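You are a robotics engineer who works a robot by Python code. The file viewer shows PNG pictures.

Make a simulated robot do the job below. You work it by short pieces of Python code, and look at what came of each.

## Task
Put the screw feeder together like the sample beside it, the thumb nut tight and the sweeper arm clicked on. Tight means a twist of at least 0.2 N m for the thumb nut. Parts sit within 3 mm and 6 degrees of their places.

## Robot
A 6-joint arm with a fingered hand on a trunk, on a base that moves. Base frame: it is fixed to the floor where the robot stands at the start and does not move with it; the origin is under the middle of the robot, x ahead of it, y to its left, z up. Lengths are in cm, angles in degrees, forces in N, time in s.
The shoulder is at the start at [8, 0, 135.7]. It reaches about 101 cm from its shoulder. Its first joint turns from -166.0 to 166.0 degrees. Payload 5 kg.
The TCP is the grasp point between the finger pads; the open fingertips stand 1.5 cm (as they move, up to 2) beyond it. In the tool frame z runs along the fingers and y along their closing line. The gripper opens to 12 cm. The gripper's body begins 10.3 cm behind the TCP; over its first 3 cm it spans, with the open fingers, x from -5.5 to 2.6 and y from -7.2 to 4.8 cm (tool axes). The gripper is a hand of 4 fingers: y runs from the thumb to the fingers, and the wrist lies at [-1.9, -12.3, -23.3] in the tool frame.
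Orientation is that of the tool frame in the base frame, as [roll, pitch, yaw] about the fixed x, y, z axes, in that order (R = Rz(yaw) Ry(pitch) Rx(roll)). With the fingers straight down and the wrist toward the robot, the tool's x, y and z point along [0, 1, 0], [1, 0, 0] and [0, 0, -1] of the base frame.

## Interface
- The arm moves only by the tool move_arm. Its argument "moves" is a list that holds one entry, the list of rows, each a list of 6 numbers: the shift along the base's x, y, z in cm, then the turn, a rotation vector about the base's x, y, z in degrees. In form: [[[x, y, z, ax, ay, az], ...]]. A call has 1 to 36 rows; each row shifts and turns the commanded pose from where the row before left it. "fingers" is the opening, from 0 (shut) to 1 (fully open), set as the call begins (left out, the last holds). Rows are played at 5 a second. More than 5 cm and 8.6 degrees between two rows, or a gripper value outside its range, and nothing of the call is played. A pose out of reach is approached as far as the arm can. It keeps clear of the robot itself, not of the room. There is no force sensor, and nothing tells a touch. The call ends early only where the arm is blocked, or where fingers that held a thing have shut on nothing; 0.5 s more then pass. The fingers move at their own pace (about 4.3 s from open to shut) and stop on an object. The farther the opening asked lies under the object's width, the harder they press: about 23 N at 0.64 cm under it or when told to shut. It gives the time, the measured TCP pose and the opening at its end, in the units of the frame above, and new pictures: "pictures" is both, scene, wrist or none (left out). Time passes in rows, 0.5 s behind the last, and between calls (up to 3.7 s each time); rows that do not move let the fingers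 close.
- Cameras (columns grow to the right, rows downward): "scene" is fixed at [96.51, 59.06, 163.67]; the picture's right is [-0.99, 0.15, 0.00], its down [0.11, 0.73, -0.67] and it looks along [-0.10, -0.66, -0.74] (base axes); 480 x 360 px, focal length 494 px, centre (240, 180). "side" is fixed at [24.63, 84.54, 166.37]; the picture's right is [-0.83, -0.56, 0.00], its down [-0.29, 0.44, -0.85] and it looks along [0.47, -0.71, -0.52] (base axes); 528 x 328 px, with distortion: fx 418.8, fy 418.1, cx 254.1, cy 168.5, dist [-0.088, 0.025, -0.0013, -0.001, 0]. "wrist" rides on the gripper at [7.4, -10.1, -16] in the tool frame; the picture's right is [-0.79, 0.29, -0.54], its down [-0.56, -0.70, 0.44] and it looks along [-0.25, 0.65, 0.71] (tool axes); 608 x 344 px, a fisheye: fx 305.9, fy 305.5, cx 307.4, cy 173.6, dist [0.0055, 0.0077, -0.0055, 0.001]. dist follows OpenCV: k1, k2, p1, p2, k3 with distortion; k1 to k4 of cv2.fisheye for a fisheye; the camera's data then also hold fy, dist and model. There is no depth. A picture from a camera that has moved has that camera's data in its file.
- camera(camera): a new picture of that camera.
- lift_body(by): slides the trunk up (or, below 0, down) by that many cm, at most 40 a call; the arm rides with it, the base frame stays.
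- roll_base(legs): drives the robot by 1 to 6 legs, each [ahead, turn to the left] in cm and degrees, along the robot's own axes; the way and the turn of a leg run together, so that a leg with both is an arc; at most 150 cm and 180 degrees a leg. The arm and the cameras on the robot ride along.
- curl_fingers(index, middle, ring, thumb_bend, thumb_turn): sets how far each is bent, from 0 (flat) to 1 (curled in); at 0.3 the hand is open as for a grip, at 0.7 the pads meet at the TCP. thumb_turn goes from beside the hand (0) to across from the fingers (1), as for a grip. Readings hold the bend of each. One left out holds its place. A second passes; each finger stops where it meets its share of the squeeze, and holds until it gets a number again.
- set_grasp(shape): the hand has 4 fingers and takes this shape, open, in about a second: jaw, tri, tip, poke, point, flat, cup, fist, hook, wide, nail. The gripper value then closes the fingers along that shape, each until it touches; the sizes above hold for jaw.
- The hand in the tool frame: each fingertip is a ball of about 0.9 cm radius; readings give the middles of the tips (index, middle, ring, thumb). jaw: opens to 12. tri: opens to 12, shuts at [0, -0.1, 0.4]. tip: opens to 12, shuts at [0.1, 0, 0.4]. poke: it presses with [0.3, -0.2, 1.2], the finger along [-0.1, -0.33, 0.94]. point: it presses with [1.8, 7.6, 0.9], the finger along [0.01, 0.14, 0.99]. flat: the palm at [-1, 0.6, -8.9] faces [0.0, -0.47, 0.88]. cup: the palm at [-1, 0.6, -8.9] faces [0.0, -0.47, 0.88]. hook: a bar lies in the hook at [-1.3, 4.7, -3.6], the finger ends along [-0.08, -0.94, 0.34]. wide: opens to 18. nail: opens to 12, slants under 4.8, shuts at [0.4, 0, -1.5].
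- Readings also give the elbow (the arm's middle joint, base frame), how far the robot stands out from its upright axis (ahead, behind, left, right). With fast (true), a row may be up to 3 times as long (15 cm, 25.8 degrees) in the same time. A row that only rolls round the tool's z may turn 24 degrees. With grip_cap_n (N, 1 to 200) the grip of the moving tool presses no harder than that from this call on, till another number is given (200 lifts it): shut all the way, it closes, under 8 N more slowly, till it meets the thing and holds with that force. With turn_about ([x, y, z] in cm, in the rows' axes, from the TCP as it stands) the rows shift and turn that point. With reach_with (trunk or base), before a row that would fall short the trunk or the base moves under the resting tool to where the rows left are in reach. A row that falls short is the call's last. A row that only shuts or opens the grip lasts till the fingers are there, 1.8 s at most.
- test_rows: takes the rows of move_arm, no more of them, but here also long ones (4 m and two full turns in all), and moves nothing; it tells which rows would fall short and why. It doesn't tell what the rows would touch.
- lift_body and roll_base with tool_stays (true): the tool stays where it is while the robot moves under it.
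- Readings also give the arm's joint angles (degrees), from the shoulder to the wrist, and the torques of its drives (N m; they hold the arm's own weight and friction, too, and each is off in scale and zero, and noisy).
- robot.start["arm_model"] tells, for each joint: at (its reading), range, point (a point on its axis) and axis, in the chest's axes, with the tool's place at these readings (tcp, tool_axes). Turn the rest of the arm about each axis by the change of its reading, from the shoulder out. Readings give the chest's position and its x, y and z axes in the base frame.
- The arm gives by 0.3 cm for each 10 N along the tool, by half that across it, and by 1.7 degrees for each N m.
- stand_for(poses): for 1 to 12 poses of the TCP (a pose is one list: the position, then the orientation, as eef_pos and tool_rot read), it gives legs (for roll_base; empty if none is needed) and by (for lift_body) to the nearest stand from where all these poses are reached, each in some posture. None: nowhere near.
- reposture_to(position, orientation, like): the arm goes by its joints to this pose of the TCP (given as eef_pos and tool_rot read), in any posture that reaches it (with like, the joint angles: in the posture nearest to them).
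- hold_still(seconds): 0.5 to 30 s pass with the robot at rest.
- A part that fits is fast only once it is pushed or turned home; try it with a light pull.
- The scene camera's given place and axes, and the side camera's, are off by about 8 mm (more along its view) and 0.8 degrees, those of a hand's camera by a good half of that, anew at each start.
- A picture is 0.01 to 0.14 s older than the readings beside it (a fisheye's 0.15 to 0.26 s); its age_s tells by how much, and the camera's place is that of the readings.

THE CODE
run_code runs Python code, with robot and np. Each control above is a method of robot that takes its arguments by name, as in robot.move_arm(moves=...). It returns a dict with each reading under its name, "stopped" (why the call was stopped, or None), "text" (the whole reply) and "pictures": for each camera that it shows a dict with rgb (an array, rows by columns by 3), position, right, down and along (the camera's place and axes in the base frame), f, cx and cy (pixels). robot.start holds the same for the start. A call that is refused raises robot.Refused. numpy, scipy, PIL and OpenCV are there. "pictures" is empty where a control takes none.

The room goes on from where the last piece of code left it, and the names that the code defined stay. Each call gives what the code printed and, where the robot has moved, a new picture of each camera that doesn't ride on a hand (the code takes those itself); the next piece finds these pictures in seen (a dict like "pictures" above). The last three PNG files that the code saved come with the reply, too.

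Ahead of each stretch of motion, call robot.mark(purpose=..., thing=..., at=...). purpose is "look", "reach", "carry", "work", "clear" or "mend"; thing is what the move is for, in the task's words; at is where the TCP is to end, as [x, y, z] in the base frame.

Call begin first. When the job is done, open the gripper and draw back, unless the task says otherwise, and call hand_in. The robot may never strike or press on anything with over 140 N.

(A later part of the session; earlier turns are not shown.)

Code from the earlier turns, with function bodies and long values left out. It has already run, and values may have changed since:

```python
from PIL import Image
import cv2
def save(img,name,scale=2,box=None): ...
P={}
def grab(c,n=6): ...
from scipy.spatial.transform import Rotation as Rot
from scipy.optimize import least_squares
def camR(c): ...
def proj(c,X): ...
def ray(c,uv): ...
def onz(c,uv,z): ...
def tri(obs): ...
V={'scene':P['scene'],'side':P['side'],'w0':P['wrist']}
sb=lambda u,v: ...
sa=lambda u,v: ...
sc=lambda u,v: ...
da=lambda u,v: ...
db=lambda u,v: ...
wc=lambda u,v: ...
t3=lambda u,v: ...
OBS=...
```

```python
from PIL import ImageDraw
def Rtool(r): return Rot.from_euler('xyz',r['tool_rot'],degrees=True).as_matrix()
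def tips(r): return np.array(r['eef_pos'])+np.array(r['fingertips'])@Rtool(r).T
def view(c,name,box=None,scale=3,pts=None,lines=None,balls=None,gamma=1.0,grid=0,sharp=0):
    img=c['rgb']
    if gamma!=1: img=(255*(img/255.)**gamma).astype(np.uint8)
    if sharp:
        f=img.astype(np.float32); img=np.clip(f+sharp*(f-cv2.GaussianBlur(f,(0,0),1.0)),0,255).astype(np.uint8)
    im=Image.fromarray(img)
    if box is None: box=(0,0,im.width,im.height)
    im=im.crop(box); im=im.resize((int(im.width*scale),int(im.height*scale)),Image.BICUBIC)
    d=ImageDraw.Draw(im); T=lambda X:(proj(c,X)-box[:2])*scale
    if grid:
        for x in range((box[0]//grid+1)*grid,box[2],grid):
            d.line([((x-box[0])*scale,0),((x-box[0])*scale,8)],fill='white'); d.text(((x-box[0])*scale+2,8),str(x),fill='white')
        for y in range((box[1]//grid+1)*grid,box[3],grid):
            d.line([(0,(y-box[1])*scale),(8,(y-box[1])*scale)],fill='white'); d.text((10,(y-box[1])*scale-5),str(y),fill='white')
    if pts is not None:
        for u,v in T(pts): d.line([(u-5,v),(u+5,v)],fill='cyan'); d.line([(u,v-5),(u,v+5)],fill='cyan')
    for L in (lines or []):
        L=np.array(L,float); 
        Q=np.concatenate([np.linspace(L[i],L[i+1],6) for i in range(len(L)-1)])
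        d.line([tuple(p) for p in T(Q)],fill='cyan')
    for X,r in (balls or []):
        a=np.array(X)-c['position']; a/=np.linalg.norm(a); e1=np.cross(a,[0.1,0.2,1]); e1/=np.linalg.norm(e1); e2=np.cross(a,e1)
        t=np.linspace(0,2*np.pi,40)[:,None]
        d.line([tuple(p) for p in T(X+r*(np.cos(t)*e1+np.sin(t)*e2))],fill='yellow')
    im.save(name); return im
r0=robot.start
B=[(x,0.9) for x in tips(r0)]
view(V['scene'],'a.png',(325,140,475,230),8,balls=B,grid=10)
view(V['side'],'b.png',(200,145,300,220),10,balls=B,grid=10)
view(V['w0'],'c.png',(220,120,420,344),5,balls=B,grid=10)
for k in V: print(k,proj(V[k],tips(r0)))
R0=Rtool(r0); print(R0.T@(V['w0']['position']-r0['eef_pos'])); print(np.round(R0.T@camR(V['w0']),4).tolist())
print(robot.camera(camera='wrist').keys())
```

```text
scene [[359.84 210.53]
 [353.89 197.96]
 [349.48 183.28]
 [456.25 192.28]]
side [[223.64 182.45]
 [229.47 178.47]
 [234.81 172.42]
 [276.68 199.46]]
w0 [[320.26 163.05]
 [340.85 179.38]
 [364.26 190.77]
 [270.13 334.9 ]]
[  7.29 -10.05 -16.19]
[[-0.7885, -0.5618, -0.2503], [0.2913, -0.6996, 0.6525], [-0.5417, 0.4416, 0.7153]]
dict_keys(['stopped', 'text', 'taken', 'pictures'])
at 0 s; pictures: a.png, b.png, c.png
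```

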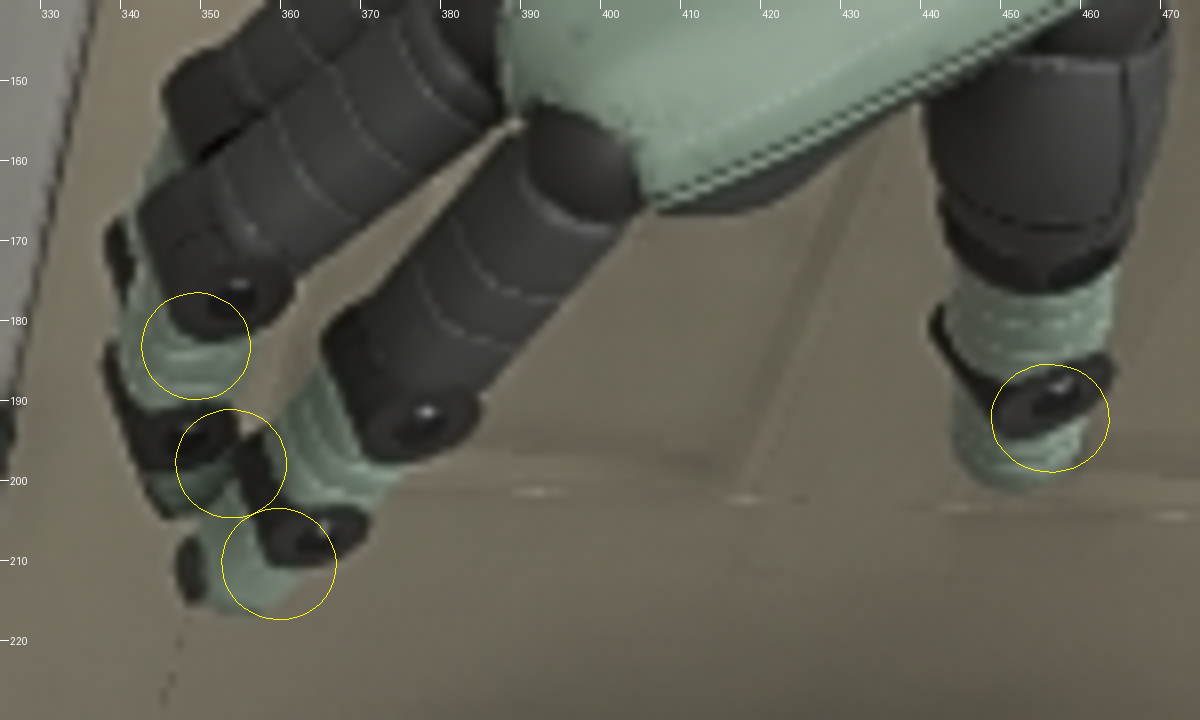

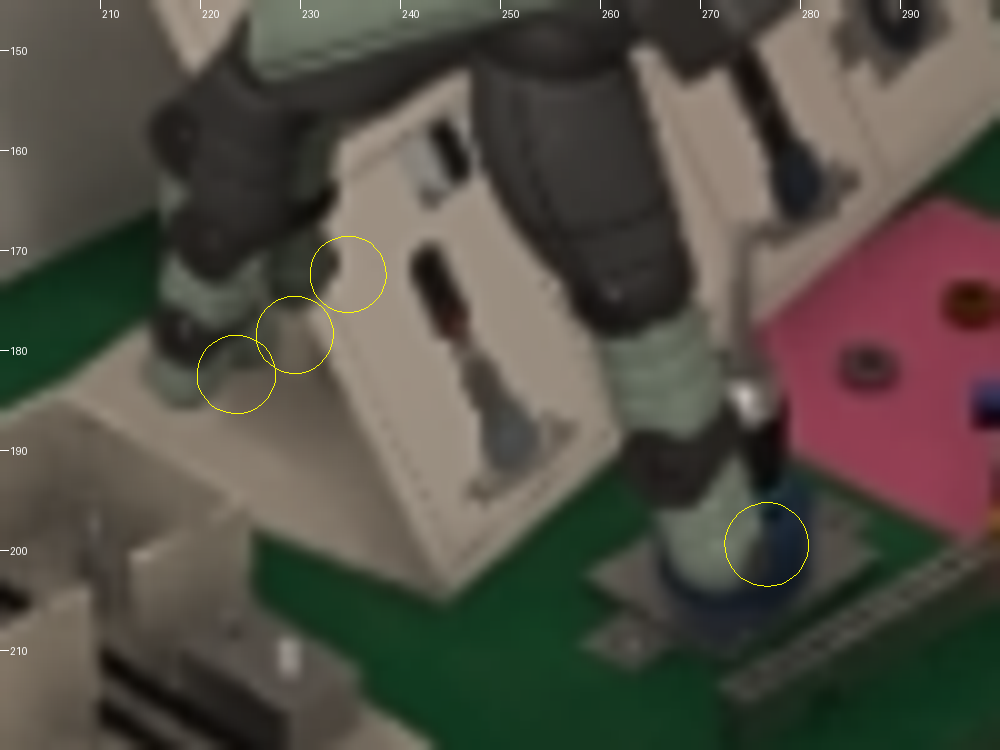

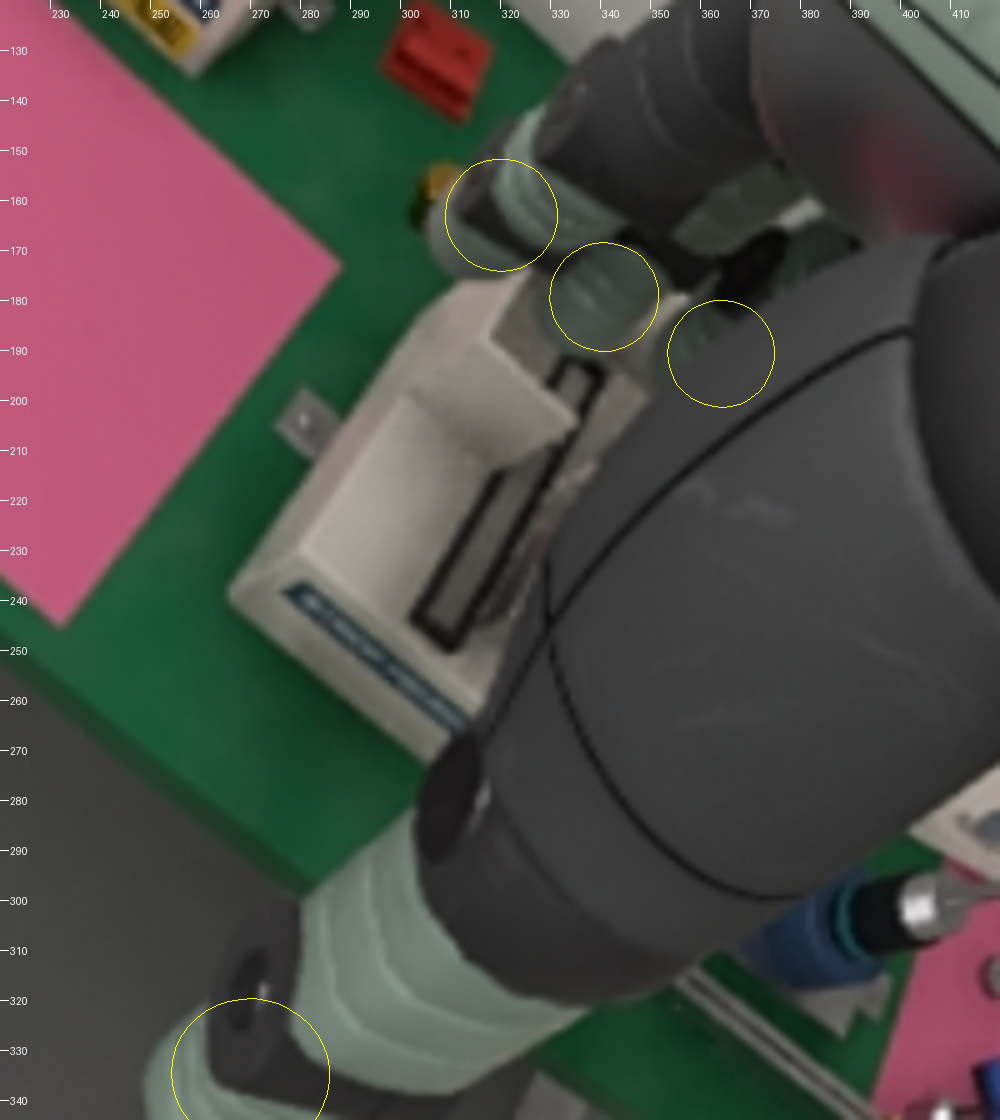

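```python
from scipy.sparse import lil_matrix
def kind(k): return 'scene' if k.startswith('scene') else 'side' if k.startswith('side') else 'wrist'
CORR={'scene':np.zeros(6),'side':np.zeros(6),'wrist':np.zeros(6)}
def ckind(c): return {'fisheye':'wrist','radial':'side'}.get(c.get('model'),'scene')
def fix(c,d=None):
    if d is None: d=CORR[ckind(c)]
    R=camR(c); o=dict(c); o['position']=c['position']+R@d[:3]
    R2=R@Rot.from_rotvec(np.radians(d[3:])).as_matrix()
    o['right'],o['down'],o['along']=R2.T
    return o
T0=tips(r0)+[0,0,0.15]
KNOWN=[('scene',T0[0],(354.6,210.0),1),('scene',T0[3],(451.3,194.0),1),('side',T0[0],(218.5,182.0),0.7),('side',T0[3],(271.3,199.8),0.7),
       ('w0',T0[0],(317,165),1.5),('w0',T0[1],(338,180),1.5),('w0',T0[3],(266,337),3)]
TABLE=['b_bot_fl','b_bot_bl','m_br','m_fr','m_bl','m_fl','m2_fl']
SAMEZ=[TABLE,['hA','hB','hC','hD'],['b_top_fl','b_top_fr']]
PT={}
def BA(verbose=True,sig=0.5):
    keys=[k for k in OBS if len(OBS[k])>1]
    x0=np.concatenate([CORR['scene'],CORR['side'],CORR['wrist']]+[tri([(fix(V[c]),np.array(uv)) for c,uv in OBS[k].items()])[0] for k in keys])
    byv={}
    for i,k in enumerate(keys):
        for c,uv in OBS[k].items(): byv.setdefault(c,[]).append((i,uv))
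    def f(x):
        D={'scene':x[:6],'side':x[6:12],'wrist':x[12:18]}; X=x[18:].reshape(-1,3)
        C={c:fix(V[c],D[ckind(V[c])]) for c in set(byv)|set(k[0] for k in KNOWN)}
        res=[x[:6]/[.6,.6,1.2,.6,.6,.6],x[6:12]/[.6,.6,1.2,.6,.6,.6],x[12:18]/[.3,.3,.5,.35,.35,.35]]
        for c,L in byv.items():
            res.append(((proj(C[c],X[[i for i,_ in L]])-np.array([uv for _,uv in L]))/sig).ravel())
        for c,Xk,uv,s in KNOWN: res.append((proj(C[c],Xk)[0]-uv)/s)
        for G in SAMEZ:
            z=X[[keys.index(k) for k in G if k in keys],2]; res.append((z-z.mean())/0.06)
        return np.concatenate(res)
    s=least_squares(f,x0,loss='soft_l1',f_scale=2)
    x=s.x; CORR['scene'],CORR['side'],CORR['wrist']=x[:6],x[6:12],x[12:18]
    sd=np.sqrt(np.diag(np.linalg.inv(s.jac.T@s.jac)))
    print(CORR,'sd',sd[:18])
    for i,k in enumerate(keys):
        PT[k]=x[18+3*i:21+3*i]
        if verbose: print(k,PT[k],'sd',sd[18+3*i:21+3*i],{c:round(float(np.linalg.norm(proj(fix(V[c]),PT[k])[0]-uv)),1) for c,uv in OBS[k].items()})
BA()
AM=robot.start['arm_model']
AX=np.array(AM['axis']); AP=np.array(AM['point']); AT=np.array(AM['at']); RG=np.array(AM['range'])
def fk(q):
    R=np.eye(3); t=np.zeros(3); pts=[]
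    for i in range(7):
        pts.append(R@AP[i]+t)
        if i==2: continue
        Ri=Rot.from_rotvec(AX[i]/np.linalg.norm(AX[i])*np.radians(q[i]-AT[i])).as_matrix()
        t=t+R@(AP[i]-Ri@AP[i]); R=R@Ri
    return R@np.array(AM['tcp'])+t, R@np.array(AM['tool_axes']).T, np.array(pts)
def Rphi(phi,tx=0,ty=0):
    # tool y heading phi; tx: lean about the tool's x, ty about the tool's y
    return Rot.from_euler('z',phi,degrees=True).as_matrix()@np.array([[0,1,0],[1,0,0],[0,0,-1.]])@Rot.from_euler('xy',[tx,ty],degrees=True).as_matrix()
J=[0,1,3,4,5,6]
def ik(p,R,base=(0,0,0),zc=135.7,q0=None):
    Rb=Rot.from_euler('z',base[2],degrees=True).as_matrix()
    pl=Rb.T@(np.array(p,float)-[base[0],base[1],zc]); Rl=Rb.T@R
    def full(x): q=np.zeros(7); q[J]=x; return q
    def f(x):
        a,b,_=fk(full(x)); return np.r_[a-pl,30*Rot.from_matrix(b@Rl.T).as_rotvec()]
    s=least_squares(f,(AT if q0 is None else np.array(q0))[J],method='lm')
    q=full(s.x); pts=fk(q)[2]@Rb.T+[base[0],base[1],zc]
    return q,np.linalg.norm(s.fun),pts
```

```text
{'scene': array([ 0.49,  0.29, -0.64,  0.12, -0.03, -0.98]), 'side': array([ 0.59,  0.15,  0.36,  0.15,  0.31, -0.22]), 'wrist': array([ 0.33, -0.16, -0.06, -0.01,  0.03,  0.64])} sd [0.38 0.3  0.52 0.22 0.31 0.26 0.39 0.35 0.69 0.19 0.23 0.24 0.12 0.12 0.19 0.22 0.22 0.24]
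hA [97.56  0.68 93.01] sd [0.32 0.34 0.31] {'scene': 0.3, 'side': 0.5}
hB [88.89  2.24 93.01] sd [0.25 0.31 0.31] {'scene': 0.2, 'side': 0.3}
hC [99.58 11.27 92.99] sd [0.31 0.26 0.31] {'scene': 0.2, 'side': 0.4}
hD [90.61 12.85 93.  ] sd [0.24 0.23 0.31] {'scene': 0.1, 'side': 0.2}
b_bot_fl [83.14 14.2  82.25] sd [0.22 0.23 0.39] {'scene': 0.8, 'side': 0.0, 'w0': 0.7}
b_top_fl [83.   14.5  88.24] sd [0.2  0.21 0.33] {'scene': 0.9, 'side': 0.7, 'w0': 1.7}
b_top_fr [81.08  3.87 88.22] sd [0.21 0.3  0.33] {'scene': 0.2, 'side': 0.3}
b_bot_bl [99.47 11.23 82.21] sd [0.35 0.28 0.39] {'scene': 0.1, 'side': 0.2}
nut [104.19  12.92  84.88] sd [0.38 0.32 0.47] {'scene': 0.0, 'side': 0.0}
m_br [99.35 15.36 82.21] sd [0.34 0.24 0.39] {'scene': 0.4, 'side': 0.2, 'w0': 0.3}
m_fr [78.8  19.14 82.2 ] sd [0.19 0.19 0.39] {'scene': 0.4, 'side': 0.1, 'w0': 0.4}
m_bl [103.54  38.82  82.21] sd [0.4  0.23 0.39] {'side': 0.2, 'w0': 0.2}
m_fl [83.12 42.43 82.21] sd [0.25 0.2  0.39] {'side': 0.2, 'w0': 0.2}
snut [107.02  26.72  93.48] sd [0.37 0.2  0.33] {'scene': 0.1, 'side': 0.1, 'w0': 0.2}
hole1 [114.56  14.39  82.59] sd [0.49 0.3  0.47] {'scene': 0.0, 'side': 0.1, 'w0': 0.0}
hole2 [114.48  16.94  82.68] sd [0.48 0.29 0.47] {'scene': 0.0, 'side': 0.0, 'w0': 0.0}
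yel [ 74.39 -20.49  84.94] sd [0.26 0.6  0.49] {'scene': 0.0, 'side': 0.0}
railend [77.51 -7.46 84.28] sd [0.23 0.46 0.46] {'scene': 0.2, 'side': 0.4}
hub [ 76.4  -30.72  83.76] sd [0.3  0.74 0.54] {'scene': 0.1, 'side': 0.1}
spring [ 73.97 -31.84  84.21] sd [0.3  0.75 0.53] {'scene': 0.1, 'side': 0.1}
brass [ 83.54 -34.62  82.9 ] sd [0.35 0.79 0.54] {'scene': 0.2, 'side': 0.1, 'w0': 0.3}
washer [ 84.64 -28.68  82.94] sd [0.34 0.71 0.52] {'scene': 0.0, 'side': 0.2, 'w0': 0.2}
m2_fl [ 71.38 -20.71  82.22] sd [0.25 0.55 0.39] {'scene': 0.1, 'side': 0.1}
spindle [ 82.07 -15.31  96.22] sd [0.25 0.46 0.32] {'scene': 0.6, 'side': 0.2, 'w0': 0.7}
stud [84.87  5.8  91.58] sd [0.22 0.3  0.36] {'scene': 0.1, 'side': 0.2}
post [93.72  3.9  91.44] sd [0.29 0.34 0.38] {'scene': 0.1, 'side': 0.2}
tab [91.53 14.08 82.52] sd [0.28 0.24 0.41] {'scene': 0.1, 'side': 0.2, 'w0': 0.1}
sign_top [104.4   -8.72 108.15] sd [0.37 0.46 0.3 ] {'scene': 0.1, 'side': 0.1}
sign_bot [89.36 -8.61 82.78] sd [0.31 0.49 0.5 ] {'scene': 0.1, 'side': 0.1}
at 0 s; pictures: none, as the robot has not moved
```

```python
S=fix(V['scene']); D=fix(V['side']); W0=fix(V['w0'])
ZT=82.2
def hd(a,b): d=np.array(b)-a; return np.degrees(np.arctan2(d[1],d[0]))
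print(hd(PT['m_fr'],PT['m_br']),hd(PT['b_bot_fl'],PT['b_bot_bl']),hd(PT['hD'],PT['hC']),hd(PT['hB'],PT['hA']))
FA=-10.2; FO=np.mean([PT[k] for k in ['hA','hB','hC','hD']],0)*[1,1,0]
def RZ(a): return Rot.from_euler('z',a,degrees=True).as_matrix()
def toF(X): return (np.array(X)-FO)@RZ(FA)
def frF(X): return np.array(X,float)@RZ(FA).T+FO
for k in ['hA','hB','hC','hD','b_top_fl','b_top_fr','stud','post']: print(k,toF(PT[k]))
for n,a,b in [('blk_fl',sb(1295,335),da(1350,335)),('blk_fr',sb(1297,232),da(1408,300)),('blk_bl',sb(1088,326),da(1270,285)),('ch_fl',sb(1358,465),da(1335,410)),('ch_fr',sb(1358,393),da(1368,388)),('ch_br',sb(722,365),da(1110,222))]:
    X,e=tri([(S,np.array(a)),(D,np.array(b))]); print(n,toF(X),e)
print('blk bottom',toF(onz(S,sb(1288,385),88.2)))
for uv in [da(1192,232),da(1228,205)]: print('slot',toF(onz(D,uv,93)))
def ortho(c,name,cen,z,half=(8,8),ang=0,ppc=60,gamma=1,marks=None):
    # picture: right = heading ang, up = ang+90
    w,h=int(2*half[0]*ppc),int(2*half[1]*ppc)
    a,b=np.meshgrid((np.arange(w)+.5)/ppc-half[0],half[1]-(np.arange(h)+.5)/ppc)
    X=np.c_[a.ravel(),b.ravel(),0*a.ravel()]@RZ(ang).T+[cen[0],cen[1],z]
    uv=(proj(c,X)-.5).astype(np.float32).reshape(h,w,2)
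    img=(255*(c['rgb']/255.)**gamma).astype(np.uint8)
    im=Image.fromarray(cv2.remap(img,uv[...,0],uv[...,1],cv2.INTER_CUBIC)); d=ImageDraw.Draw(im)
    for i in range(-int(half[0]),int(half[0])+1):
        d.text(((i+half[0])*ppc,2),str(i),fill='white')
        for j in range(-int(half[1]),int(half[1])+1):
            u,v=(i+half[0])*ppc,(half[1]-j)*ppc; r=3 if (i==0 and j==0) else 1
            d.ellipse([u-r,v-r,u+r,v+r],fill='cyan')
            if i==0: d.text((2,v),str(j),fill='white')
    if name: im.save(name)
    return im
ortho(S,'a.png',frF([-4,0,0]),89,(10,7),FA,gamma=.7)
ortho(S,'b.png',[109,9],82.7,(10,12),0,ppc=45,gamma=.7)
ortho(S,'c.png',[77,-20],84,(10,16),0,ppc=36,gamma=.7)
```

```text
-10.423499062058914 -10.296151582125924 -10.009172910155558 -10.23855000006049
hA [ 4.42 -5.38 93.01]
hB [-4.39 -5.38 93.01]
hC [ 4.53  5.4  92.99]
hD [-4.57  5.37 93.  ]
b_top_fl [-12.35   5.65  88.24]
b_top_fr [-12.36  -5.16  88.22]
stud [-8.97 -2.58 91.58]
post [ 0.08 -2.89 91.44]
blk_fl [-10.27  -1.4   90.21] [-0.03  0.22  0.23 -0.28]
blk_fr [-10.29  -4.34  90.24] [-0.04  0.26  0.26 -0.33]
blk_bl [-5.5  -1.75 89.78] [-0.03  0.23  0.24 -0.29]
ch_fl [-11.8    1.02  88.76] [ 0.04 -0.24 -0.25  0.3 ]
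ch_fr [-11.79  -0.79  88.9 ] [-0.02  0.14  0.15 -0.18]
ch_br [ 2.96 -0.95 88.81] [-0.04  0.26  0.29 -0.33]
blk bottom [-10.2   -1.47  88.2 ]
slot [-4.37  1.   93.  ]
slot [-4.04 -1.05 93.  ]
at 0 s; pictures: a.png, b.png, c.png
```

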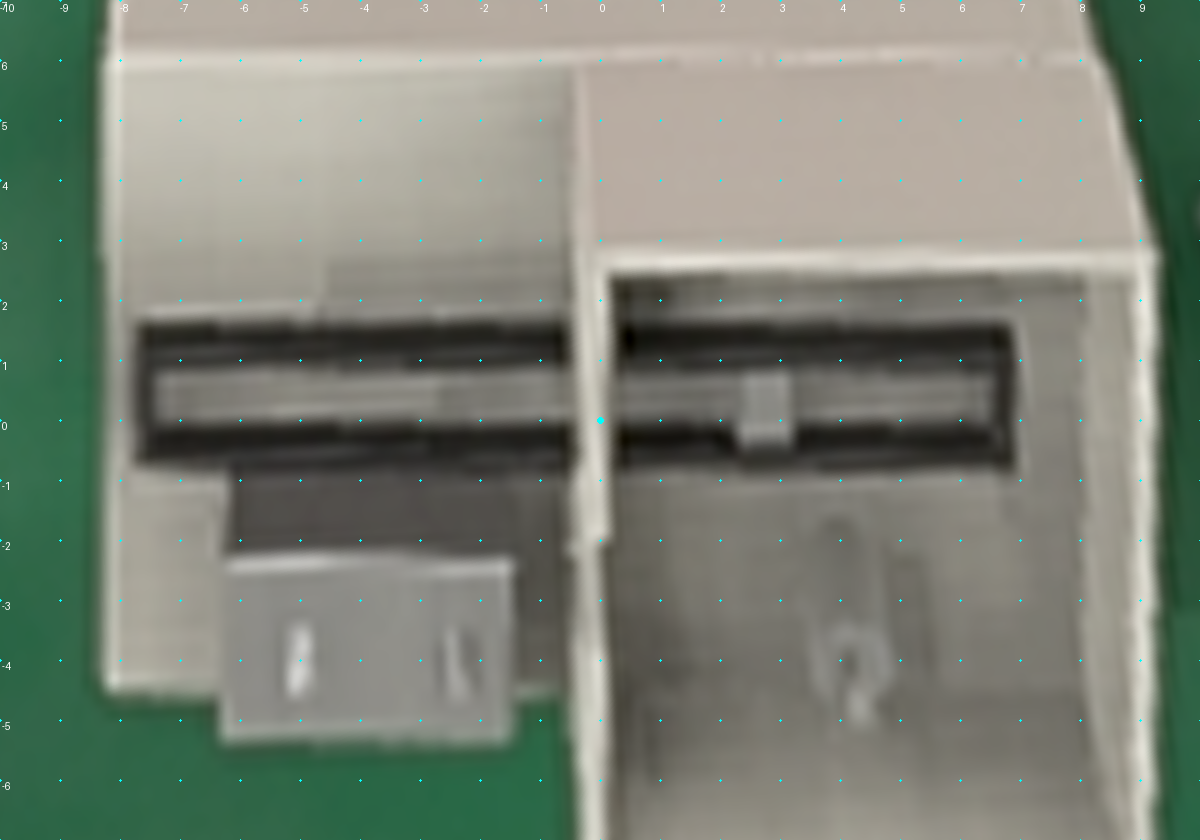

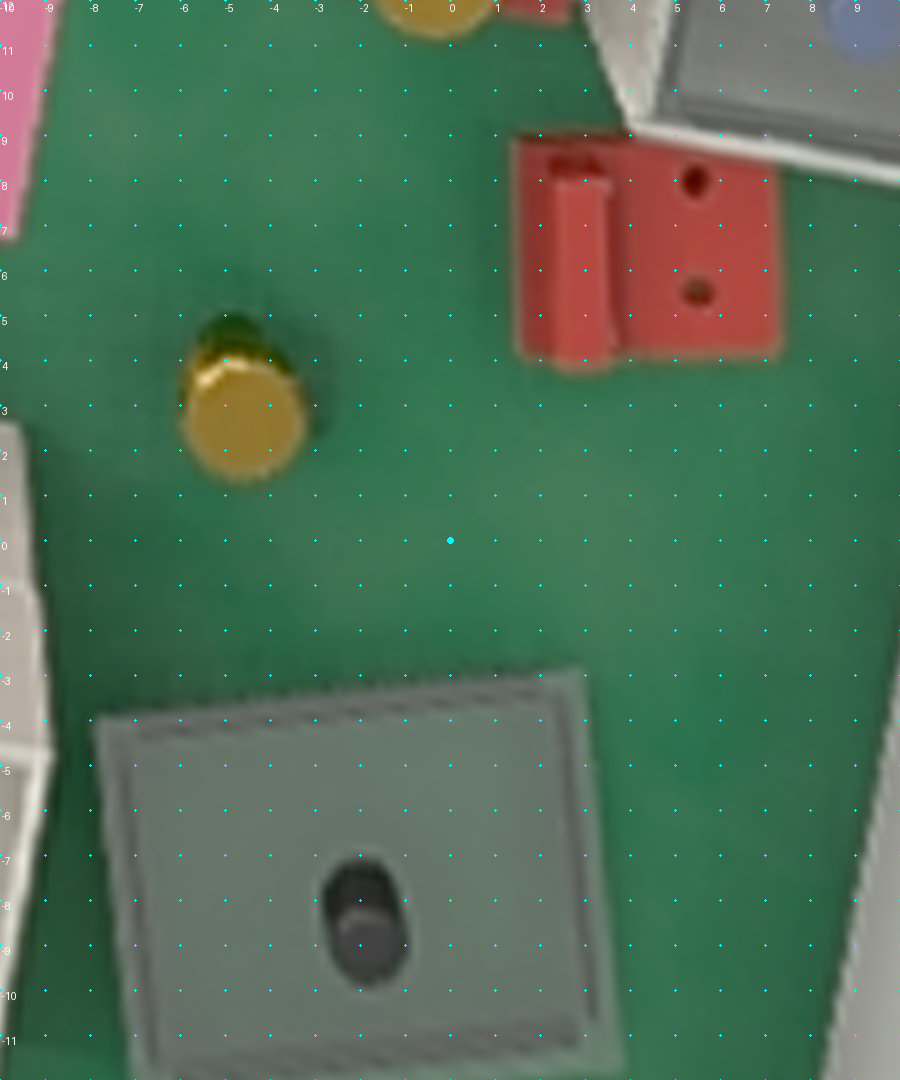

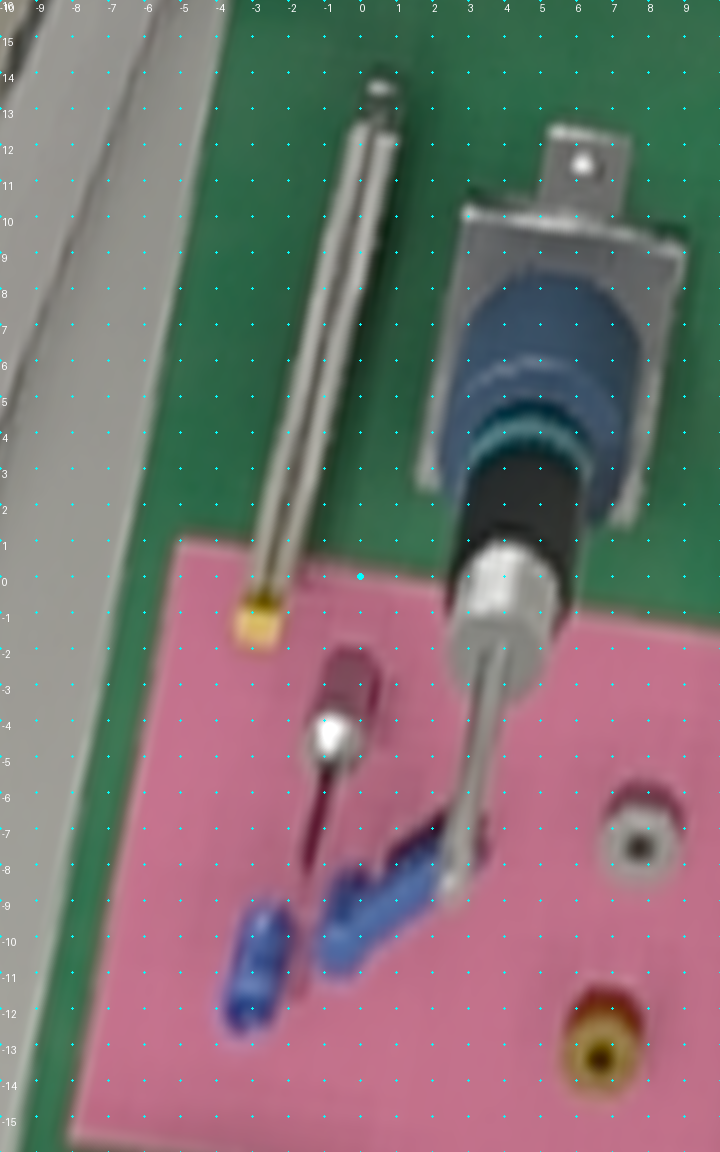

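```python
POSES={'rail_pick':([76.5,-12,84],-13),'rail_pl':([92,7,90],-100),'rail_up':([92,7,100],-100),
'pl_pick':([112,15.5,84],1),'pl_pl':([86.5,8,92],-100),'nut_pick':([104,13,85],20),'nut_a':([85,5.7,93],40),'nut_b':([85,5.7,93],-110),
'sw_pick':([77,-30,84],-45),'sw_pl':([94,4.5,92],-10),'lid_pick':([107,1,84],0),'lid_pl':([94,7,94.5],-100)}
def marg(q): return np.min(np.minimum(q-RG[:,0],RG[:,1]-q)[J])
for base in [(26,0,0),(30,0,0),(34,0,0)]:
  for zc in [135.7,145]:
    print(base,zc)
    for k,(p,phi) in POSES.items():
        q,e,pts=ik(p,Rphi(phi),base,zc,q0=[-10,60,0,70,0,-60,0])
        print('  ',k,np.round(q),round(e,2),'m',round(marg(q)),'elbow',np.round(pts[3]))
```

```text
(26, 0, 0) 135.7
   rail_pick [ 20.  -5.   0. 123.   4. -81.  -7.] 0.0 m 24 elbow [34. -0. 95.]
   rail_pl [ -18.   38.    0.   71.  -39. -122.  101.] 0.0 m -7 elbow [ 61.   9. 106.]
   rail_up [ -18.   43.    0.   79.  -45. -132.   90.] 0.0 m -17 elbow [ 63.  10. 109.]
   pl_pick [-11.  49.   0.  40.  -8. -53.  13.] 0.0 m 38 elbow [ 67.   7. 112.]
   pl_pl [ -21.   32.    0.   86.  -42. -130.   97.] 0.0 m -15 elbow [ 57.   9. 103.]
   nut_pick [ -7.  33.   0.  71.   9. -68. -14.] 0.0 m 47 elbow [ 59.   3. 104.]
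   nut_a [   5.   15.    0.  115.   26. -101.  -33.] 0.0 m 14 elbow [48. -1. 97.]
   nut_b [ -19.   32.    0.   87.  -42. -136.  102.] 0.0 m -21 elbow [ 57.   8. 103.]
   sw_pick [ 35.   6.   0. 111.  -6. -80.   9.] 0.0 m 35 elbow [40. -4. 96.]
   sw_pl [ -6.  20.   0. 105.  -9. -89.  13.] 0.0 m 26 elbow [52.  2. 99.]
   lid_pick [  1.  35.   0.  66.   1. -64.  -1.] 0.0 m 51 elbow [ 61.  -0. 105.]
   lid_pl [ -18.   43.    0.   70.  -40. -124.   98.] 0.0 m -9 elbow [ 63.   9. 108.]
(26, 0, 0) 145
   rail_pick [ 20.  -8.   0. 110.   5. -65.  -8.] 0.0 m 37 elbow [ 32.   1. 104.]
   rail_pl [ -18.   36.    0.   58.  -34. -110.  111.] 0.0 m 5 elbow [ 60.   9. 114.]
   rail_up [ -18.   38.    0.   72.  -39. -123.  100.] 0.0 m -8 elbow [ 61.   9. 115.]
   pl_pick [-11.  55.   0.  12. -13. -30.  20.] 1.69 m 10 elbow [ 69.   7. 125.]
   pl_pl [ -21.   28.    0.   76.  -36. -120.  107.] 0.0 m -5 elbow [ 55.   8. 111.]
   nut_pick [ -7.  33.   0.  55.  10. -52. -17.] 0.0 m 53 elbow [ 59.   3. 113.]
   nut_a [  5.  10.   0. 105.  25. -87. -40.] 0.0 m 28 elbow [ 44.  -1. 105.]
   nut_b [ -19.   28.    0.   78.  -35. -125.  113.] 0.0 m -10 elbow [ 55.   7. 111.]
   sw_pick [ 35.   3.   0.  98.  -7. -65.  11.] 0.0 m 49 elbow [ 39.  -3. 105.]
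   sw_pl [ -6.  16.   0.  95. -10. -75.  15.] 0.0 m 40 elbow [ 49.   1. 107.]
   lid_pick [  1.  36.   0.  48.   1. -47.  -1.] 0.0 m 46 elbow [ 61.  -0. 115.]
   lid_pl [ -18.   40.    0.   59.  -36. -114.  108.] 0.0 m 1 elbow [ 62.   9. 116.]
(30, 0, 0) 135.7
   rail_pick [ 23. -10.   0. 128.   6. -81.  -9.] 0.0 m 19 elbow [35.  1. 95.]
   rail_pl [ -20.   32.    0.   81.  -40. -126.   99.] 0.0 m -11 elbow [ 61.   8. 103.]
   rail_up [ -20.   38.    0.   89.  -49. -136.   86.] 0.0 m -21 elbow [ 64.   9. 106.]
   pl_pick [-12.  40.   0.  58.  -8. -61.  13.] 0.0 m 54 elbow [ 66.   6. 107.]
   pl_pl [ -23.   27.    0.   94.  -44. -134.   95.] 0.0 m -19 elbow [ 58.   8. 101.]
   nut_pick [ -7.  27.   0.  81.   8. -72. -13.] 0.0 m 43 elbow [ 60.   3. 101.]
   nut_a [   5.   10.    0.  122.   26. -103.  -33.] 0.0 m 12 elbow [49. -1. 96.]
   nut_b [ -20.   27.    0.   96.  -45. -139.   99.] 0.0 m -24 elbow [ 59.   7. 101.]
   sw_pick [ 38.   1.   0. 116.  -4. -81.   6.] 0.0 m 31 elbow [42. -3. 95.]
   sw_pl [ -6.  15.   0. 112. -10. -92.  13.] 0.0 m 23 elbow [53.  2. 98.]
   lid_pick [  1.  29.   0.  77.   1. -69.  -1.] 0.0 m 46 elbow [ 61.  -0. 102.]
   lid_pl [ -19.   37.    0.   81.  -43. -129.   95.] 0.0 m -14 elbow [ 64.   9. 106.]
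(30, 0, 0) 145
   rail_pick [ 23. -13.   0. 115.   7. -65. -11.] 0.0 m 32 elbow [ 33.   2. 105.]
   rail_pl [ -20.   30.    0.   70.  -35. -115.  109.] 0.0 m 0 elbow [ 60.   8. 112.]
   rail_up [ -20.   32.    0.   82.  -41. -127.   98.] 0.0 m -12 elbow [ 62.   8. 113.]
   pl_pick [-12.  43.   0.  35. -10. -42.  16.] 0.0 m 33 elbow [ 68.   6. 118.]
   pl_pl [ -23.   23.    0.   85.  -37. -123.  106.] 0.0 m -8 elbow [ 56.   7. 109.]
   nut_pick [ -7.  26.   0.  67.   9. -57. -15.] 0.0 m 58 elbow [ 59.   3. 110.]
   nut_a [  5.   4.   0. 112.  25. -89. -40.] 0.0 m 26 elbow [ 45.  -1. 105.]
   nut_b [ -20.   22.    0.   87.  -36. -129.  112.] 0.0 m -14 elbow [ 56.   7. 109.]
   sw_pick [ 38.  -2.   0. 103.  -5. -65.   7.] 0.0 m 44 elbow [ 40.  -2. 104.]
   sw_pl [ -6.  10.   0. 103. -10. -77.  15.] 0.0 m 38 elbow [ 49.   1. 106.]
   lid_pick [  1.  28.   0.  62.   1. -53.  -1.] 0.0 m 60 elbow [ 61.  -0. 111.]
   lid_pl [ -19.   33.    0.   71.  -37. -119.  105.] 0.0 m -4 elbow [ 62.   8. 113.]
(34, 0, 0) 135.7
   rail_pick [ 27. -16.   0. 133.   8. -81. -12.] 0.0 m 14 elbow [35.  3. 95.]
   rail_pl [ -21.   27.    0.   90.  -42. -130.   97.] 0.0 m -15 elbow [ 62.   8. 101.]
   rail_up [ -21.   33.    0.   98.  -52. -139.   83.] 0.0 m -24 elbow [ 66.   9. 104.]
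   pl_pick [-13.  33.   0.  70.  -8. -67.  13.] 0.0 m 48 elbow [ 67.   6. 104.]
   pl_pl [ -25.   22.    0.  102.  -47. -137.   93.] 0.0 m -22 elbow [59.  8. 99.]
   nut_pick [ -8.  22.   0.  90.   8. -76. -12.] 0.0 m 39 elbow [60.  3. 99.]
   nut_a [   6.    6.    0.  128.   27. -105.  -32.] 0.0 m 10 elbow [50. -1. 96.]
   nut_b [ -22.   22.    0.  104.  -47. -142.   97.] 0.0 m -27 elbow [60.  7. 99.]
   sw_pick [ 42.  -3.   0. 121.  -2. -81.   2.] 0.0 m 26 elbow [43. -1. 95.]
   sw_pl [ -7.  11.   0. 119. -10. -94.  13.] 0.0 m 21 elbow [53.  1. 96.]
   lid_pick [  1.  23.   0.  86.   1. -72.  -1.] 0.0 m 43 elbow [ 61.  -0. 100.]
   lid_pl [ -20.   32.    0.   90.  -45. -133.   92.] 0.0 m -18 elbow [ 65.   9. 103.]
(34, 0, 0) 145
   rail_pick [ 27. -19.   0. 119.   9. -64. -15.] 0.0 m 28 elbow [ 34.   4. 105.]
   rail_pl [ -21.   24.    0.   80.  -36. -119.  108.] 0.0 m -4 elbow [ 61.   7. 109.]
   rail_up [ -21.   27.    0.   91.  -43. -131.   96.] 0.0 m -16 elbow [ 63.   8. 111.]
   pl_pick [-13.  33.   0.  53.  -9. -51.  16.] 0.0 m 51 elbow [ 67.   6. 113.]
   pl_pl [ -25.   17.    0.   92.  -38. -126.  106.] 0.0 m -11 elbow [ 56.   7. 107.]
   nut_pick [ -8.  20.   0.  77.   8. -61. -14.] 0.0 m 54 elbow [ 59.   2. 108.]
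   nut_a [  6.  -1.   0. 118.  26. -90. -40.] 0.0 m 25 elbow [ 45.  -0. 104.]
   nut_b [ -22.   17.    0.   94.  -37. -132.  111.] 0.0 m -17 elbow [ 57.   6. 107.]
   sw_pick [ 42.  -6.   0. 108.  -2. -65.   3.] 0.0 m 39 elbow [ 42.   0. 104.]
   sw_pl [ -7.   5.   0. 110. -10. -79.  16.] 0.0 m 36 elbow [ 49.   1. 105.]
   lid_pick [  1.  22.   0.  73.   1. -57.  -1.] 0.0 m 58 elbow [ 61.  -0. 109.]
   lid_pl [ -20.   28.    0.   81.  -38. -123.  103.] 0.0 m -8 elbow [ 63.   8. 111.]
at 0 s; pictures: none, as the robot has not moved
```

```python
print('stool',onz(W0,t3(228,575),8),onz(W0,t3(380,572),3),onz(W0,t3(305,735),3),onz(W0,t3(125,705),3))
print('table edge',onz(S,t3(882,218),ZT),onz(S,t3(925,1075),ZT),onz(W0,t3(364,455),ZT),'back',onz(S,t3(182,965),ZT),onz(S,t3(395,275),ZT))
print('base outline',[onz(S,t3(*p),25) for p in [(1355,735),(1265,812),(1240,940),(1310,1075)]])
POSES['pl_up']=([86.5,8,99],-100); POSES['lid_up']=([94,7,99],-100); POSES['nut_a']=([85,5.7,93],50); POSES['nut_b']=([85,5.7,93],-100)
out=[]
for bx in [28,32,36,39]:
 for by in [0,8,15,22,28]:
  for zc in [145,150,154]:
    ms={}
    for k,(p,phi) in POSES.items():
        q,e,pts=ik(p,Rphi(phi),(bx,by,0),zc,q0=[0,30,0,70,0,-70,-phi/2])
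        ms[k]=marg(q) if e<.01 else -50
    k=min(ms,key=ms.get); out.append((bx,by,zc,k,round(ms[k]),round(ms['pl_pick'])))
for o in out:
    if o[4]>2: print(o)
```

```text
stool [91.37 72.59  8.  ] [106.92  56.59   3.  ] [81.05 51.91  3.  ] [69.07 75.06  3.  ]
table edge [ 64.35 -51.06  82.2 ] [79.14 28.31 82.2 ] [81.9  44.09 82.2 ] back [120.93  15.95  82.2 ] [108.87 -48.18  82.2 ]
base outline [array([  9.71, -25.39,  25.  ]), array([ 23.78, -17.1 ,  25.  ]), array([32.13, -3.  , 25.  ]), array([30.71, 11.32, 25.  ])]
(36, 22, 154, 'pl_up', 4, 36)
(36, 28, 150, 'pl_up', 4, 44)
(36, 28, 154, 'pl_up', 9, 28)
(39, 22, 154, 'pl_up', 4, 48)
(39, 28, 150, 'pl_up', 4, 55)
(39, 28, 154, 'pl_up', 9, 43)
at 0 s; pictures: none, as the robot has not moved
```

```python
from scipy.spatial.transform import Slerp
CMD={'p':np.array([68.25,21.15,113.88]),'R':Rphi(0)}
LOG=[]
def rows_to(wps,v=3.5,w=7.5,p0=None,R0=None):
    p=CMD['p'].copy() if p0 is None else np.array(p0,float); R=CMD['R'].copy() if R0 is None else R0; rows=[]
    for wp in wps:
        q=np.array(wp[0],float); Q=R if wp[1] is None else wp[1]; vv=wp[2] if len(wp)>2 else v
        rv=np.degrees(Rot.from_matrix(Q@R.T).as_rotvec())
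        n=max(1,int(np.ceil(max(np.linalg.norm(q-p)/vv,np.linalg.norm(rv)/w)-1e-6)))
        rows+=[list(map(float,np.r_[(q-p)/n,rv/n]))]*n; p,R=q,Q
    return rows,p,R
def show(r):
    e=np.array(r['eef_pos'])-CMD['p']; a=np.degrees(Rot.from_matrix(Rtool(r)@CMD['R'].T).as_rotvec())
    print('t',r['time_s'],'stopped',r['stopped'],'cmd',CMD['p'],'err',e,'rot err',a,'w',r['width'])
    print('  q',r['joint angles'],'tq',r['joint torques'],'chest',r['chest position']); print('  tips',r['fingertips'],'bend',r['bend'])
def go(wps,v=3.5,w=7.5,pad=0,quiet=False,**kw):
    global last
    rows,p,R=rows_to(wps,v,w); rows+=[[0]*6]*pad
    r=robot.move_arm(moves=[rows],**kw); CMD['p'],CMD['R']=p,R; last=r; LOG.append((p,R,r))
    if not quiet: show(r)
    if r['stopped']: print(r['text'])
    return r
def snap(name,n=6):
    V[name]=grab('wrist',n); V[name]['cmd']=(CMD['p'].copy(),CMD['R'].copy()); V[name]['r']=last
    print(name,'cam in cmd tool',CMD['R'].T@(V[name]['position']-CMD['p']),'in read tool',Rtool(last).T@(V[name]['position']-last['eef_pos']))
    return fix(V[name])
robot.mark(purpose='reach',thing='rail',at=[75,-8,101])
r=robot.lift_body(by=17,tool_stays=True); show(r); print(r['text'])
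r=robot.set_grasp(shape='tip'); show(r); last=r
W=snap('w1'); view(W,'a.png',scale=2.5,balls=[(x,.9) for x in tips(r)])
print(robot.test_rows(moves=[rows_to([([74,-8,102],Rphi(-13))])[0]])['text'])
V['scene1']=grab('scene',2); view(fix(V['scene1']),'b.png',(300,60,480,240),6,balls=[(x,.9) for x in tips(r)])
```

```text
t 3.1 stopped None cmd [ 68.25  21.15 113.88] err [-0.03  0.04 -0.13] rot err [-0.  -0.1 -0.1] w 11.97
  q [-21.8, 28.6, 0.0, 100.5, -12.9, -94.0, 16.8] tq [1.59, 17.87, 0.49, 7.07, -0.37, 1.28, -0.25] chest [0.01, -0.07, 152.64]
  tips [[0.84, 6.78, 0.36], [-1.45, 6.83, 0.52], [-3.62, 6.86, -0.01], [0.0, -7.03, 0.23]] bend [0.3, 0.3, 0.3, 0.3, 0.97]
time_s: 3.1
eef_pos: [68.22, 21.19, 113.75]
tool_rot: [179.9, 0.0, 89.9]
width: 11.97
shape: jaw
bend: [0.3, 0.3, 0.3, 0.3, 0.97]
fingertips: [[0.84, 6.78, 0.36], [-1.45, 6.83, 0.52], [-3.62, 6.86, -0.01], [0.0, -7.03, 0.23]]
joint angles: [-21.8, 28.6, 0.0, 100.5, -12.9, -94.0, 16.8]
joint torques: [1.59, 17.87, 0.49, 7.07, -0.37, 1.28, -0.25]
elbow: [28.98, 8.9, 118.7]
trunk travel left (down, up): [-80.6, 3.4]
robot x, y, heading: [-0.04, 0.01, 0.1]
stands out: [77.5, 29.6, 33.8, 33.8]
chest position: [0.01, -0.07, 152.64]
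chest axes: [[1.0, 0.0, 0.0], [0.0, 1.0, -0.0001], [0.0, 0.0001, 1.0]]
t 4.0 stopped None cmd [ 68.25  21.15 113.88] err [-0.14  0.11 -0.04] rot err [-0.  -0.1 -0.1] w 11.31
  q [-21.9, 28.6, 0.0, 100.5, -13.0, -94.0, 16.8] tq [2.09, 18.61, 0.73, 6.52, -0.33, 1.35, -0.26] chest [-0.0, -0.07, 152.64]
  tips [[0.15, 6.83, 0.25], [-1.11, -0.41, -5.4], [-3.33, -0.71, -6.01], [0.0, -7.03, 0.23]] bend [0.31, 0.92, 0.93, 0.3, 0.97]
w1 cam in cmd tool [  7.3  -10.04 -15.96] in read tool [  7.17  -9.88 -16.02]
every row is in reach
fingertips at the last pose, as now bent (base frame): [[80.7, -9.4, 101.7], [73.3, -8.9, 107.5], [72.5, -11.0, 108.5], [67.2, -6.4, 101.8]]
at 9 s; pictures: scene, side, a.png, b.png
```

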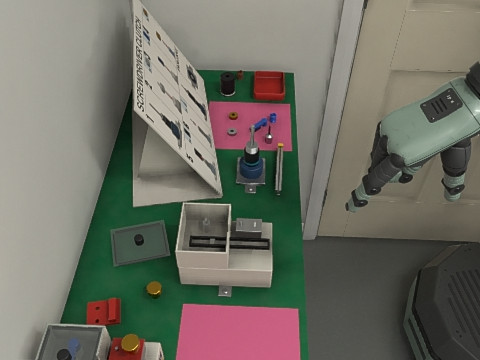

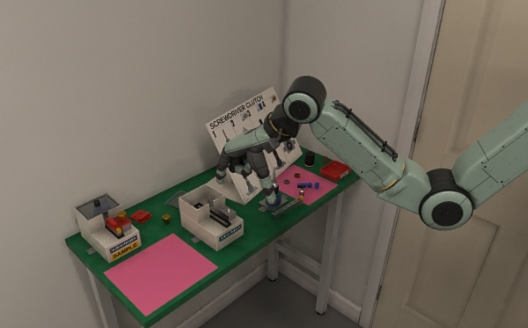

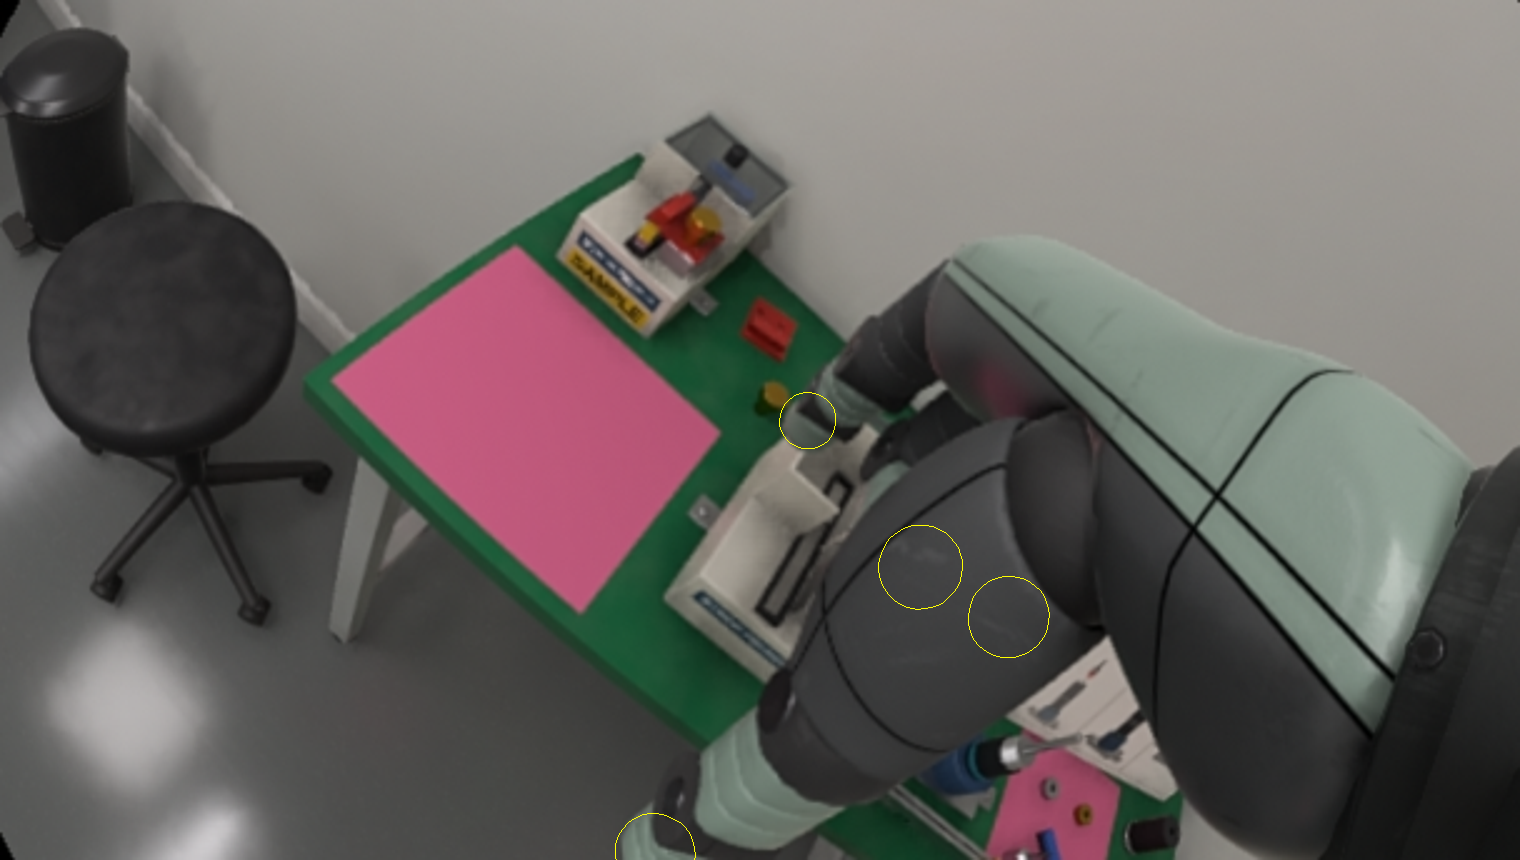

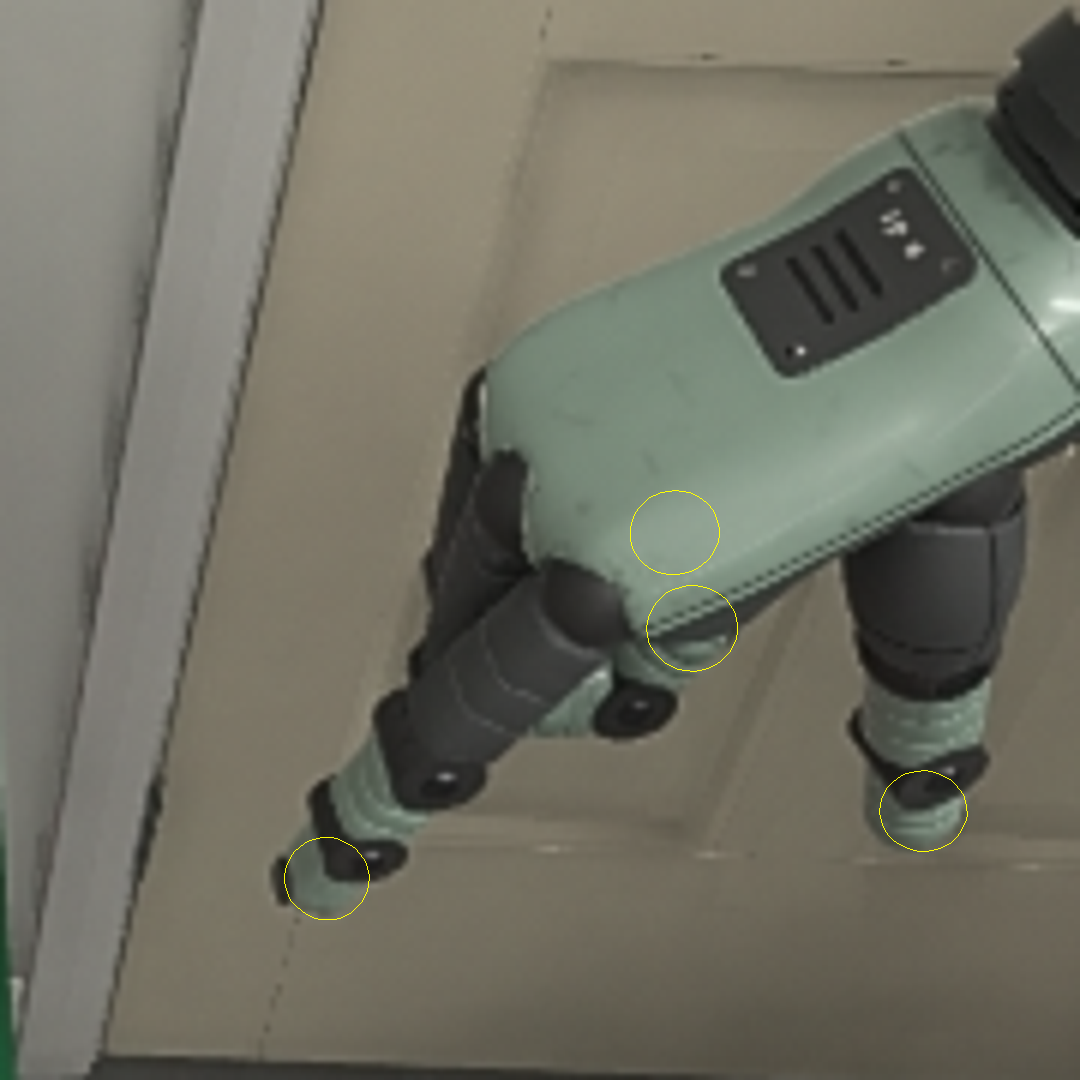

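```python
r=go([([74,-7,102],Rphi(-13))],fingers=0.36,pad=3)
W=snap('w2'); view(W,'a.png',scale=2.5,balls=[(x,.9) for x in tips(r)],pts=list(PT.values()))
print(r['robot x, y, heading'])
```

```text
t 13.9 stopped None cmd [ 74.  -7. 102.] err [0.01 0.17 0.09] rot err [-0.1   0.02  0.3 ] w 4.29
  q [6.3, 25.0, 0.0, 85.1, -4.2, -73.4, 6.3] tq [1.34, 17.93, 0.16, 7.67, -0.12, 1.43, -0.21] chest [-0.02, -0.03, 152.64]
  tips [[0.02, 3.0, 0.56], [-1.14, -0.31, -5.53], [-3.23, -0.89, -6.59], [-0.01, -3.18, 0.29]] bend [0.55, 0.93, 0.95, 0.56, 1.0]
w2 cam in cmd tool [  7.59 -10.11 -16.25] in read tool [  7.45 -10.04 -16.17]
[-0.04, 0.01, 0.1]
at 14 s; pictures: scene, side, a.png
```

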